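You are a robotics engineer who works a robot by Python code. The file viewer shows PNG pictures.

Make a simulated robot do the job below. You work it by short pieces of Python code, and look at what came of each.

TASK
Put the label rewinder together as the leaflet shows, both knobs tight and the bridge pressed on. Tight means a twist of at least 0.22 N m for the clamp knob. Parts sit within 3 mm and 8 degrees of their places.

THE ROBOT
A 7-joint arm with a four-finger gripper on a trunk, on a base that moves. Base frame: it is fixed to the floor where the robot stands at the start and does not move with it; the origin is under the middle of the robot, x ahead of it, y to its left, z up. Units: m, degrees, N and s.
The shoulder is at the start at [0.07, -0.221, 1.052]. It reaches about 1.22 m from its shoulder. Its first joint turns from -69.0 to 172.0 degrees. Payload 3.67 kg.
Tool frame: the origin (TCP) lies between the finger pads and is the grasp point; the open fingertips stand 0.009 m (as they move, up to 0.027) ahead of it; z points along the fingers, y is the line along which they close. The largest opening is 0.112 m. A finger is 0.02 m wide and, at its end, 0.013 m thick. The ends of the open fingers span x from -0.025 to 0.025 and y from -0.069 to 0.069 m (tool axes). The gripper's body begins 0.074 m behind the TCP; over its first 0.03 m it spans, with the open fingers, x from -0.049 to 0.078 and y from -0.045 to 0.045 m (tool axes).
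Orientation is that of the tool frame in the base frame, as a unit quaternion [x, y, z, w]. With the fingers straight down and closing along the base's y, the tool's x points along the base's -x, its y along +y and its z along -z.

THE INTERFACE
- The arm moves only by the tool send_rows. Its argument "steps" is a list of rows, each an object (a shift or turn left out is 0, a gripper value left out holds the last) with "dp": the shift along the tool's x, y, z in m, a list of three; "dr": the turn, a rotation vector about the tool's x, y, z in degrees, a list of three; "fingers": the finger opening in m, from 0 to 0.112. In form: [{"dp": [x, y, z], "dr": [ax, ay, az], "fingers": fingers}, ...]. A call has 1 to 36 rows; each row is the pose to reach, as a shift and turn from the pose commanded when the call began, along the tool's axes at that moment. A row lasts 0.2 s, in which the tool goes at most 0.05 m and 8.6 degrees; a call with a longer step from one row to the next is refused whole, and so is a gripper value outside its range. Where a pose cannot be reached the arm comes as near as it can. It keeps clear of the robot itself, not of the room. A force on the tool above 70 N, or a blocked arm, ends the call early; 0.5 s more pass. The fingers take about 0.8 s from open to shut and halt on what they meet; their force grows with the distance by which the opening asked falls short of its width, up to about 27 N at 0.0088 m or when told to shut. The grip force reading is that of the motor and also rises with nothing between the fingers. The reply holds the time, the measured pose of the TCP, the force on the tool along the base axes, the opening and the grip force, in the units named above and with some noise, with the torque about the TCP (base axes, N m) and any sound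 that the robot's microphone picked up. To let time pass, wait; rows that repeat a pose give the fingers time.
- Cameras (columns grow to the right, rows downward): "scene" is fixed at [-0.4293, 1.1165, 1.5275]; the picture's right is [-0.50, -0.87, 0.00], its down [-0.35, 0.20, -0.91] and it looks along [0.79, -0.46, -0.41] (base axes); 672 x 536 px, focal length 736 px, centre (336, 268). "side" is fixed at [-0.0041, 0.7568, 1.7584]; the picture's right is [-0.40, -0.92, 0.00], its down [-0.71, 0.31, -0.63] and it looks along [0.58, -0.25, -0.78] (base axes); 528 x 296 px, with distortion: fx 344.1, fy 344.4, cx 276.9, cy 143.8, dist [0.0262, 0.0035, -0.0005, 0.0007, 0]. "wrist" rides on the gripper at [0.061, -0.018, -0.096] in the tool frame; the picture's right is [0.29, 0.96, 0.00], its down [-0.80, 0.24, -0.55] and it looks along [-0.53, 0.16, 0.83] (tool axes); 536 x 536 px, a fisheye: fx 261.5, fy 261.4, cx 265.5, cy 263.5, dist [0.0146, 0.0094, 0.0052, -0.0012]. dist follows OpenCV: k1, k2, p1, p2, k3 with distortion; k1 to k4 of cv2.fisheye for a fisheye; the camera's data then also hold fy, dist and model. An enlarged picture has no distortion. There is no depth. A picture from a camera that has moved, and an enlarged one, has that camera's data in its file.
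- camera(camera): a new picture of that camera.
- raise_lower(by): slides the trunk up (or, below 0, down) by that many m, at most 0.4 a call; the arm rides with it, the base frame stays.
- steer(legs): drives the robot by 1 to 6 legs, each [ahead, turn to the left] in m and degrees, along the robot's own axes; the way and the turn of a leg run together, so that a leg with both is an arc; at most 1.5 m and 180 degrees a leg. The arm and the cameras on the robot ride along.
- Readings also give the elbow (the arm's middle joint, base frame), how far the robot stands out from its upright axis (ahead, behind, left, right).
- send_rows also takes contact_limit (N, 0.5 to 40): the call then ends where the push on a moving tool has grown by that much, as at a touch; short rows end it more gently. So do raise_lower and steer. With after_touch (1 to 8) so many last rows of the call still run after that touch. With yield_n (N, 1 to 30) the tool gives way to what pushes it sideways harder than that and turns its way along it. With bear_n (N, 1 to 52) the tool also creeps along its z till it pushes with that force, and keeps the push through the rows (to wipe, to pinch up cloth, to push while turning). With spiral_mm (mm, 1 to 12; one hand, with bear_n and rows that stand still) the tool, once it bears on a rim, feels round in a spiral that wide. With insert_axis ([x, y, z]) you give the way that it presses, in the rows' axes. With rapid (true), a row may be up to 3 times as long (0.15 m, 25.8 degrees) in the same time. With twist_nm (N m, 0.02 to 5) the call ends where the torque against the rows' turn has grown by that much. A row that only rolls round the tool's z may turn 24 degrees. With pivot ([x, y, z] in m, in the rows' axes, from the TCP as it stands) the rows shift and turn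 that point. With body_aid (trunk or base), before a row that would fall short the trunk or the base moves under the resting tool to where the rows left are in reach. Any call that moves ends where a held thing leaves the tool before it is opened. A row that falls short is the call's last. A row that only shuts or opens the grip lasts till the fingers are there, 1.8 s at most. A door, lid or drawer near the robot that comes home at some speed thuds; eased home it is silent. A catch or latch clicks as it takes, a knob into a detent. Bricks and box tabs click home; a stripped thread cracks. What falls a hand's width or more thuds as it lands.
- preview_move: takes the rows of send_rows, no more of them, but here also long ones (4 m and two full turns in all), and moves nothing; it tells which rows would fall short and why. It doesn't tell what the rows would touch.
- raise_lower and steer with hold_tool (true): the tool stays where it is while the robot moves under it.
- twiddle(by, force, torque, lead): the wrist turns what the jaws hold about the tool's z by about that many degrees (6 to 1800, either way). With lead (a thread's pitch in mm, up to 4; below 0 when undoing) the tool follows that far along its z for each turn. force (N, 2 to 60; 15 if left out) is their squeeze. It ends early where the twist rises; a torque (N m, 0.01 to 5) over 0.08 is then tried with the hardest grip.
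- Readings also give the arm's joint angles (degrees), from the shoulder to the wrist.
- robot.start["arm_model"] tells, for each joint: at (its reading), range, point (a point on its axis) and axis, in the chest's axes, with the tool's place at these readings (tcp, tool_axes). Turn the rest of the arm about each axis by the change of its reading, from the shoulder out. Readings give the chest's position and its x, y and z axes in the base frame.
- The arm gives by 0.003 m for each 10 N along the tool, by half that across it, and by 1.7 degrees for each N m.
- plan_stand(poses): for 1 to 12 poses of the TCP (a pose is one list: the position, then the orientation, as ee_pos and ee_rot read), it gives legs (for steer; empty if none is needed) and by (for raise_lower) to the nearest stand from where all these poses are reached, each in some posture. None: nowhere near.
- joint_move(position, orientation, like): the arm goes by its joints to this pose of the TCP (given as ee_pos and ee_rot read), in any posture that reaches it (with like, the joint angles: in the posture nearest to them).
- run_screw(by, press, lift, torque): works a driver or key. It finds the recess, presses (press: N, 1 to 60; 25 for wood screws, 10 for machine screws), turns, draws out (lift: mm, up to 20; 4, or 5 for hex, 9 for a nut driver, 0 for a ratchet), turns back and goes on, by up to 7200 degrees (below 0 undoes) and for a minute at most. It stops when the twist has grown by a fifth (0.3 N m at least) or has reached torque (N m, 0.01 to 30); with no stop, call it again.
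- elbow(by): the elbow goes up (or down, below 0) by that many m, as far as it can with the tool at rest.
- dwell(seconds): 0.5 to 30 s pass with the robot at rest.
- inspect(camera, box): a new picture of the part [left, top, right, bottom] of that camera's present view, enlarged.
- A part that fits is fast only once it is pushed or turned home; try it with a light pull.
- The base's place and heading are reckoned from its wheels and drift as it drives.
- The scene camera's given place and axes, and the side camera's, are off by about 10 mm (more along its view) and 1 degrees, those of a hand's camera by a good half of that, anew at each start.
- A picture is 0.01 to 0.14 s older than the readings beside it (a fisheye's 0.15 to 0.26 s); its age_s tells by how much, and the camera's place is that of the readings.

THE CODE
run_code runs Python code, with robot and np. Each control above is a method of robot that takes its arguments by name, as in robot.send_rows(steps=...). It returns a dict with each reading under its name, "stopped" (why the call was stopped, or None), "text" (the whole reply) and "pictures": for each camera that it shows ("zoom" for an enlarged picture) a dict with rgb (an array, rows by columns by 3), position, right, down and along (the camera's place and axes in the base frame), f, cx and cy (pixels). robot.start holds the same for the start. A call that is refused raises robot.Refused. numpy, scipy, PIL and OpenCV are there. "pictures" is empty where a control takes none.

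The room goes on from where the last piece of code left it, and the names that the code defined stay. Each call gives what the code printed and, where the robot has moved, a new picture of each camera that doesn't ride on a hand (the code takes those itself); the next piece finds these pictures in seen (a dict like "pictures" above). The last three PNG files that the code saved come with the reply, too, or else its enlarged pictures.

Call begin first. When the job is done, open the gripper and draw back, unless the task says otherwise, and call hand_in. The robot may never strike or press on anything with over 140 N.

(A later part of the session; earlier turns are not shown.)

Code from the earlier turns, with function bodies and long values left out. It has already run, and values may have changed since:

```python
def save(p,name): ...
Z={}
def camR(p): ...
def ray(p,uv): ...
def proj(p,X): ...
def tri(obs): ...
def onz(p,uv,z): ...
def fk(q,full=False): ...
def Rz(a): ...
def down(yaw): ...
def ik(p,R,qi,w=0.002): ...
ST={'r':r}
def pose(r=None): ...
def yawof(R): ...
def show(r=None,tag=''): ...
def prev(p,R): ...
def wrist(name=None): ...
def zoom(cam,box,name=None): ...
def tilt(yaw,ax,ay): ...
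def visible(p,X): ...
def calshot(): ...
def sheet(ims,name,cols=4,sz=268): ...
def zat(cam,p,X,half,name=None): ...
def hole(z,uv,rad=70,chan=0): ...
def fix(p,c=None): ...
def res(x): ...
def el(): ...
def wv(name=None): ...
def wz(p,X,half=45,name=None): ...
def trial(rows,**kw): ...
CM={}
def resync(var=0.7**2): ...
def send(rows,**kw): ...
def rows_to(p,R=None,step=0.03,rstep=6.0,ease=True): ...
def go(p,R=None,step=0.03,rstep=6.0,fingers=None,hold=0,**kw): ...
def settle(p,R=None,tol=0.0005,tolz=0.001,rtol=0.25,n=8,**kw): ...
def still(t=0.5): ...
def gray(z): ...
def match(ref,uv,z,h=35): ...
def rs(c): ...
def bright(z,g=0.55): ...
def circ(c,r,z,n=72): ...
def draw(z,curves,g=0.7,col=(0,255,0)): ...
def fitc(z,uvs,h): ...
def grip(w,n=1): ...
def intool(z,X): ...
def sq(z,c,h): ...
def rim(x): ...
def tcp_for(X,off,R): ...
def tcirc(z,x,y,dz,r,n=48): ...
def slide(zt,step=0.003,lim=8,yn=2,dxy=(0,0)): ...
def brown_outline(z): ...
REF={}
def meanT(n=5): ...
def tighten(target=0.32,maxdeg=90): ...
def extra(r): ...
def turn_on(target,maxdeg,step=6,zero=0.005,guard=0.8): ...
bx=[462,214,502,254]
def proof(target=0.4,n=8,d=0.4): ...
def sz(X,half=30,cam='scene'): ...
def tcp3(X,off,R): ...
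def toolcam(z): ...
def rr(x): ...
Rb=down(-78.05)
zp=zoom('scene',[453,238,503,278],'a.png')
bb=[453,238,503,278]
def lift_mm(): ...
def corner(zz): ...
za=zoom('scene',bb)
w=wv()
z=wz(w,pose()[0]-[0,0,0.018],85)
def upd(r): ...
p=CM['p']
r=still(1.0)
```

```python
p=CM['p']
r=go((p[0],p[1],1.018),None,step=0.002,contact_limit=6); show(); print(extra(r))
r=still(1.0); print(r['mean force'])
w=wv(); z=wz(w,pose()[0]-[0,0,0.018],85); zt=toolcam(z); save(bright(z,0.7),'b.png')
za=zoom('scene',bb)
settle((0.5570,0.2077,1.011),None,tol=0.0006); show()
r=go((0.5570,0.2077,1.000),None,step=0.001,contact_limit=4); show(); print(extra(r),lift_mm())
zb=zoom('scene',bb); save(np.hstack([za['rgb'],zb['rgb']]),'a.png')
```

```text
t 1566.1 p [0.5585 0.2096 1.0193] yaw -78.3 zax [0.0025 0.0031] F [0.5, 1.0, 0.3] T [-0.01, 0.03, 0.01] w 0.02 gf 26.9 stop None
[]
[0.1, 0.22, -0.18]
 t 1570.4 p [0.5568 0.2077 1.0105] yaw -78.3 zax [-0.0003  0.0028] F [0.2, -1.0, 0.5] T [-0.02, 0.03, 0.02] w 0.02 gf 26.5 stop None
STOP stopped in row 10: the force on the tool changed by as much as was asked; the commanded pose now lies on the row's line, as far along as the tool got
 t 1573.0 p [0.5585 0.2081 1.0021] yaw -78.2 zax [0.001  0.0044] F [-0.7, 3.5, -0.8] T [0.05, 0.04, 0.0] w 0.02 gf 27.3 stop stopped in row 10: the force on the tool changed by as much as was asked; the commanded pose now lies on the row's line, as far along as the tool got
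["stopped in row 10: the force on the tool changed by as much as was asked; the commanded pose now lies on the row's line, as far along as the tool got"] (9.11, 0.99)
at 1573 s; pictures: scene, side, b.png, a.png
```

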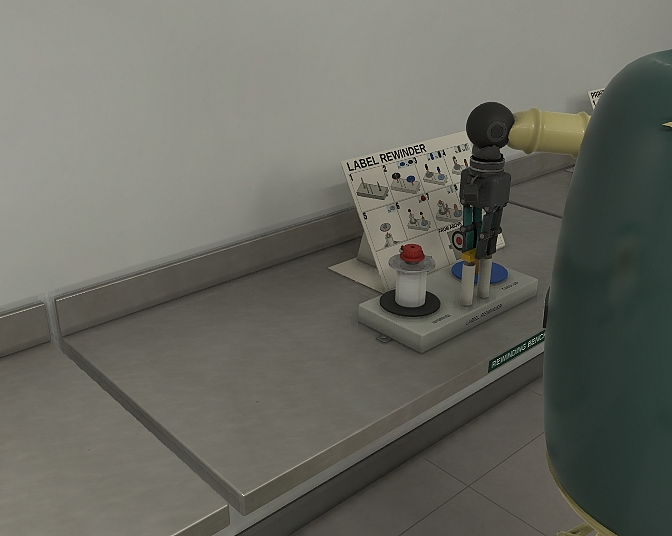

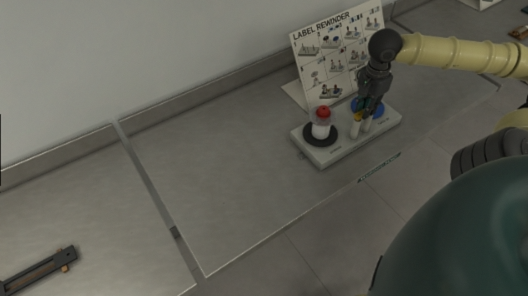

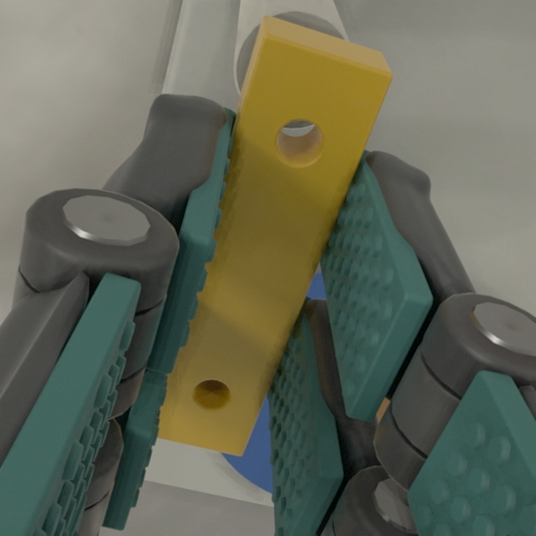

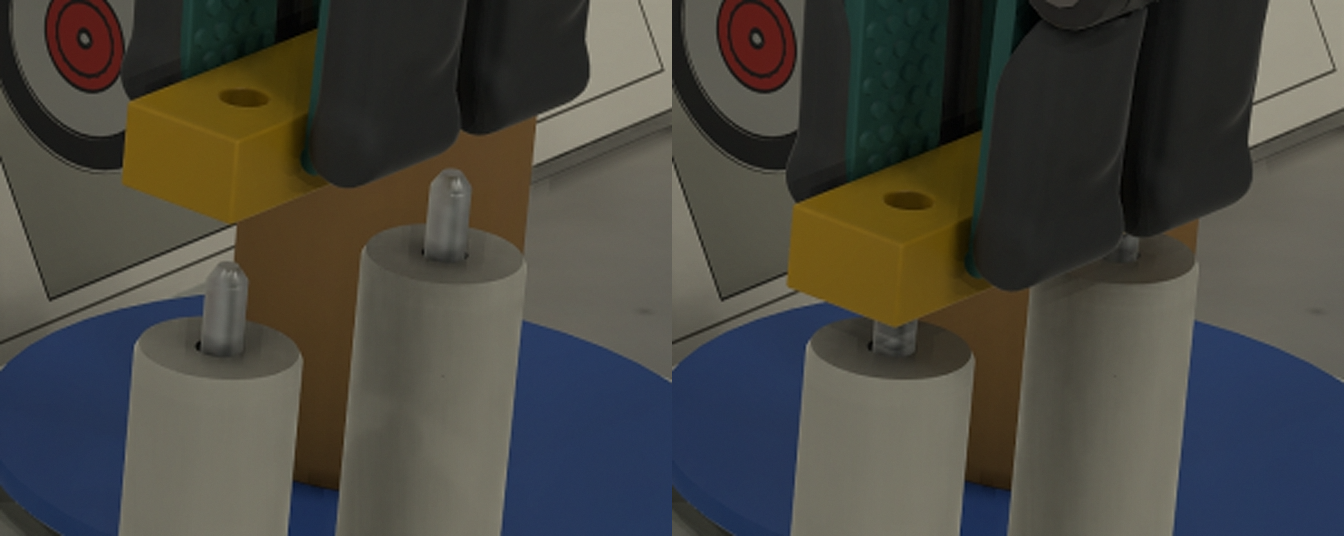

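```python
p=CM['p']
r=go((p[0]-0.0003,p[1]+0.0008,p[2]-0.001),None,hold=1); r=still(); print(pose()[0],r['mean force'],lift_mm())
def hole_uv():
    zz=zoom('scene',bb); uv,mx=match(zp,(229,234),zz,26); return uv.round(1)
for f_ in (2,2,2,2,3,4):
    r=send([{}]*5,bear_n=f_); r2=still(); print(f_,'z',pose()[0],'F',r2.get('mean force'),r2['wrist_torque'],'lift',lift_mm(),hole_uv(),extra(r))
zz=zoom('scene',bb,'a.png')
```

```text
[0.5582 0.2081 1.002 ] [0.91, 0.67, 0.73] (8.81, 0.99)
2 z [0.5572 0.2081 1.001 ] F [2.21, 0.6, 0.0] [0.01, -0.06, 0.03] lift (6.58, 0.99) [234.9 217.9] []
2 z [0.5571 0.2081 0.9979] F [2.09, 0.4, 0.26] [0.0, -0.04, 0.04] lift (4.44, 1.0) [232.5 231.9] []
2 z [0.5563 0.2081 0.9968] F [-0.1, 0.33, -0.4] [-0.01, 0.0, 0.01] lift (2.19, 0.99) [231.7 246.6] []
2 z [0.556  0.2082 0.9941] F [1.23, 0.81, -0.46] [0.02, -0.07, 0.05] lift (-0.12, 0.97) [230.1 261.8] []
  >>> heard: snap at 1582.1
3 z [0.5562 0.2083 0.994 ] F [2.64, 0.2, 3.84] [0.0, -0.07, 0.05] lift (-0.2, 0.96) [227.7 262.3] ['heard: snap']
4 z [0.5562 0.2083 0.994 ] F [2.72, 0.12, 3.81] [0.01, -0.07, 0.04] lift (-0.2, 0.96) [227.7 262.3] []
at 1584 s; pictures: scene, side, a.png
```

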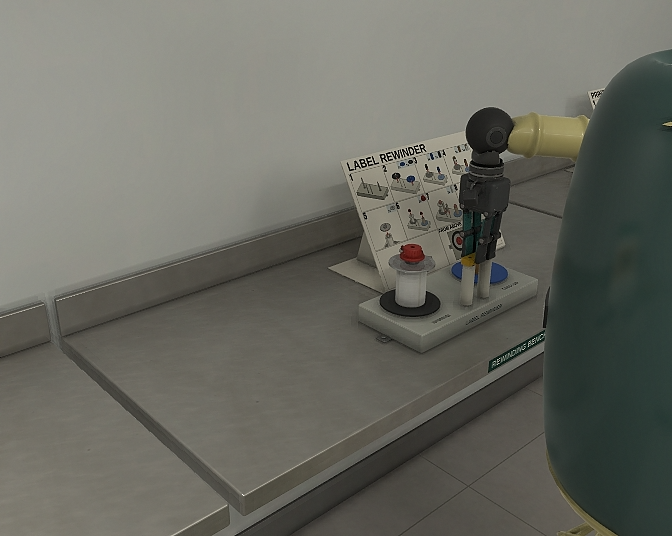

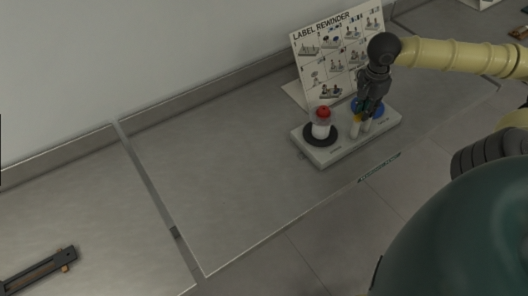

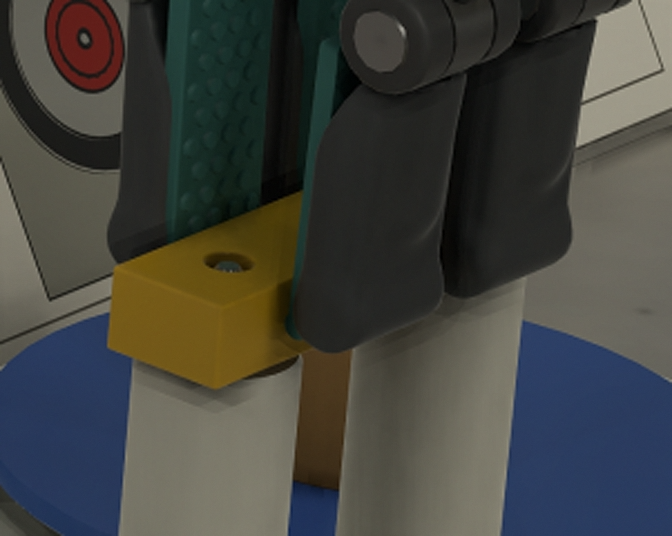

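```python
r=send([{}]*8,bear_n=15); print(pose()[0],r.get('mean force'),lift_mm(),extra(r))
r=send([{}]*8,bear_n=6); print(pose()[0],r['ft_force'],lift_mm(),extra(r))
r=grip(0.042); show(); print(extra(r))
p=pose()[0]
r=go((p[0]+0.0008,p[1],1.07),None,step=0.006); still()
REF['b3']=zoom('scene',bb)
save(np.hstack([REF['b0']['rgb'],REF['b3']['rgb']]),'a.png')
for uv in [(230,261),(452,167),(217,380),(555,240),(457,130)]: print(uv,match(REF['b0'],uv,REF['b3'],20))
```

```text
[0.5561 0.2084 0.9939] [2.25, -1.53, 13.51] (-0.22, 0.95) []
[0.5562 0.2084 0.9941] [2.2, -0.6, 5.3] (-0.05, 0.96) []
 t 1589.4 p [0.5574 0.2098 0.995 ] yaw -78.1 zax [0.0053 0.0034] F [1.1, 0.2, 0.3] T [-0.02, 0.03, -0.01] w 0.0414 gf 0.0 stop None
[]
(230, 261) (array([229.7292, 260.823 ], dtype=float32), 0.996872067451477)
(452, 167) (array([452.1345, 167.1321], dtype=float32), 0.9984567165374756)
(217, 380) (array([215.6366, 379.5557], dtype=float32), 0.9818905591964722)
(555, 240) (array([556.1011, 240.4598], dtype=float32), 0.9951382279396057)
(457, 130) (array([458.1287, 130.2863], dtype=float32), 0.9983301162719727)
at 1594 s; pictures: scene, side, a.png
```

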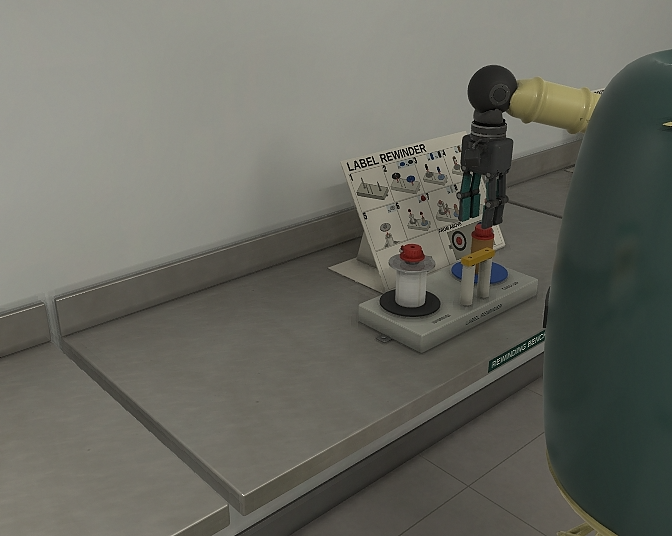

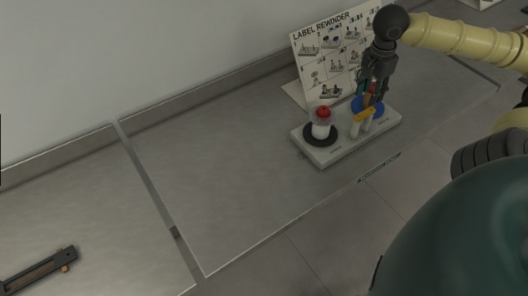

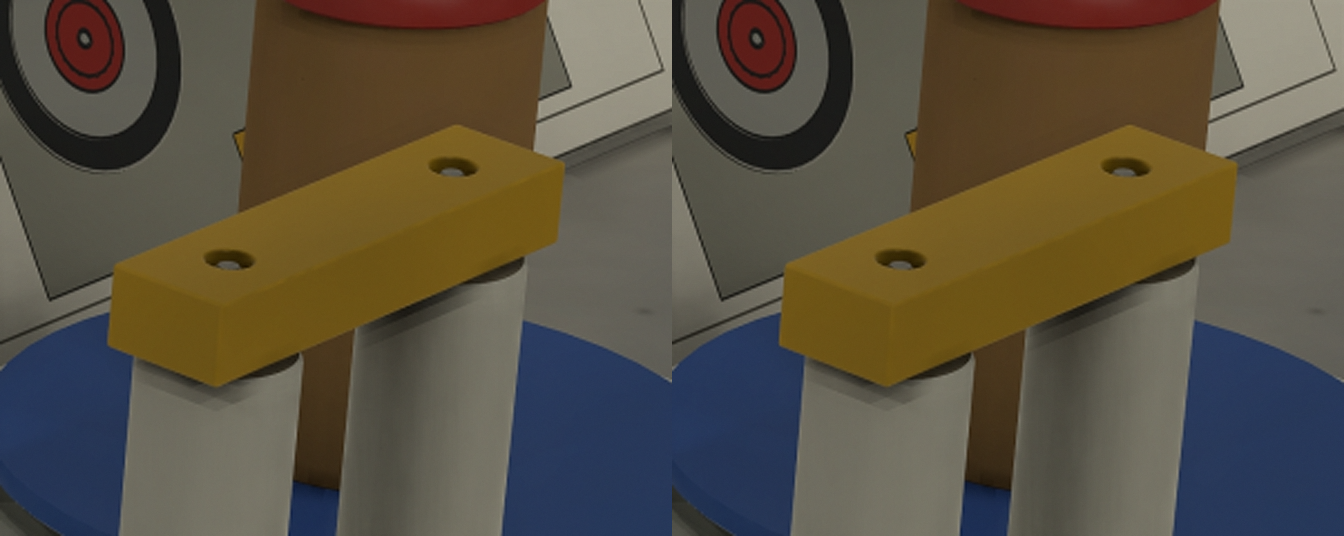

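```python
go((0.56,0.22,1.12),-30,rstep=8,fingers=0.112); go((0.56,0.23,1.12),10,hold=1); still()
w=wv(); zt_=wz(w,(0.61,0.22,0.93),130,'b.png')
go((0.50,0.58,1.18),0); still(1.0); show()
u=zoom('scene',[392,235,432,275]); t=zoom('scene',bx)
print('unwind knob',match(REF['u1'],(345,161),u,35),'take-up knob',match(REF['t1'],(357,170),t,35))
b4=zoom('scene',bb); print('bridge',match(REF['b3'],(230,261),b4,20),match(REF['b3'],(452,167),b4,20))
f_=zoom('scene',[350,200,545,356],'a.png')
print('leaflet',match(Z['d'],(367,104),zoom('scene',[350,210,550,370]),30))
```

```text
t 1603.4 p [0.5012 0.5804 1.1805] yaw 0.2 zax [-0.006  0.002] F [0.7, -0.4, 0.3] T [-0.02, 0.0, 0.01] w 0.1118 gf 0.2 stop None
unwind knob (array([345.1399, 161.0558], dtype=float32), 0.9990483522415161) take-up knob (array([357.007 , 169.9357], dtype=float32), 0.9967723488807678)
bridge (array([230.292 , 260.8849], dtype=float32), 0.9915911555290222) (array([452.2908, 166.8741], dtype=float32), 0.9940774440765381)
leaflet (array([367.049 , 103.9529], dtype=float32), 0.9950413703918457)
at 1603 s; pictures: scene, side, b.png, a.png
```

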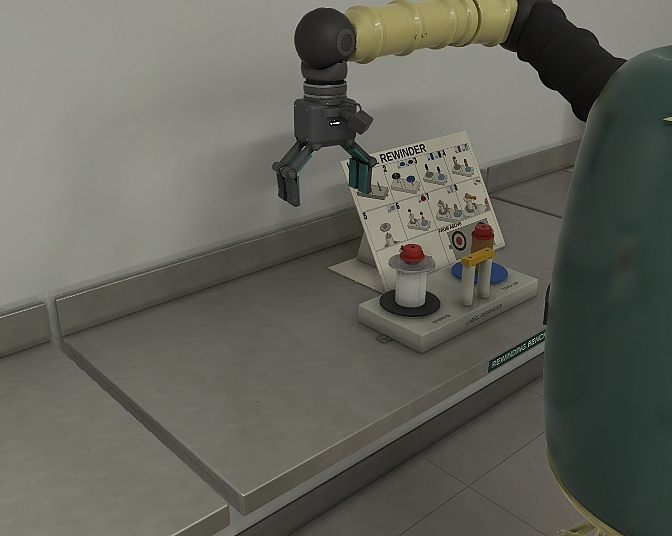

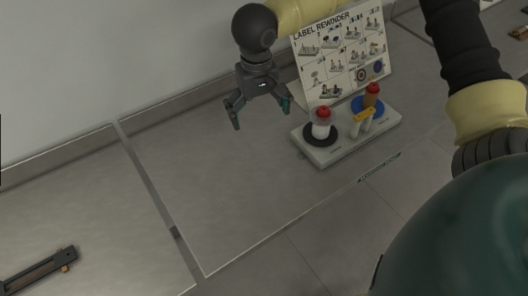

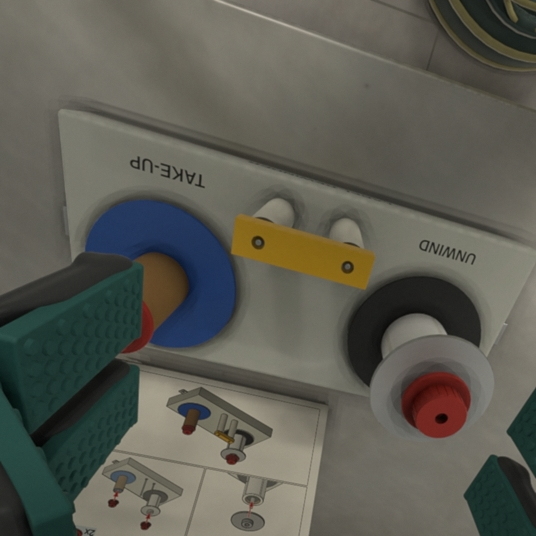

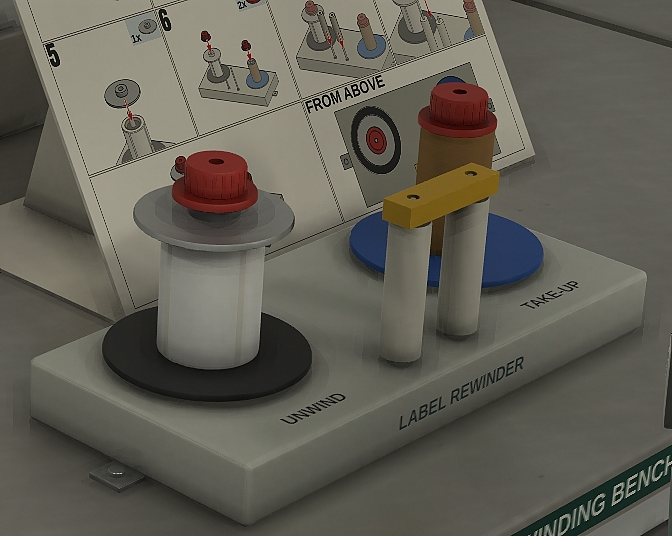

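Request:
hand_in()

```text
Handed in.
```

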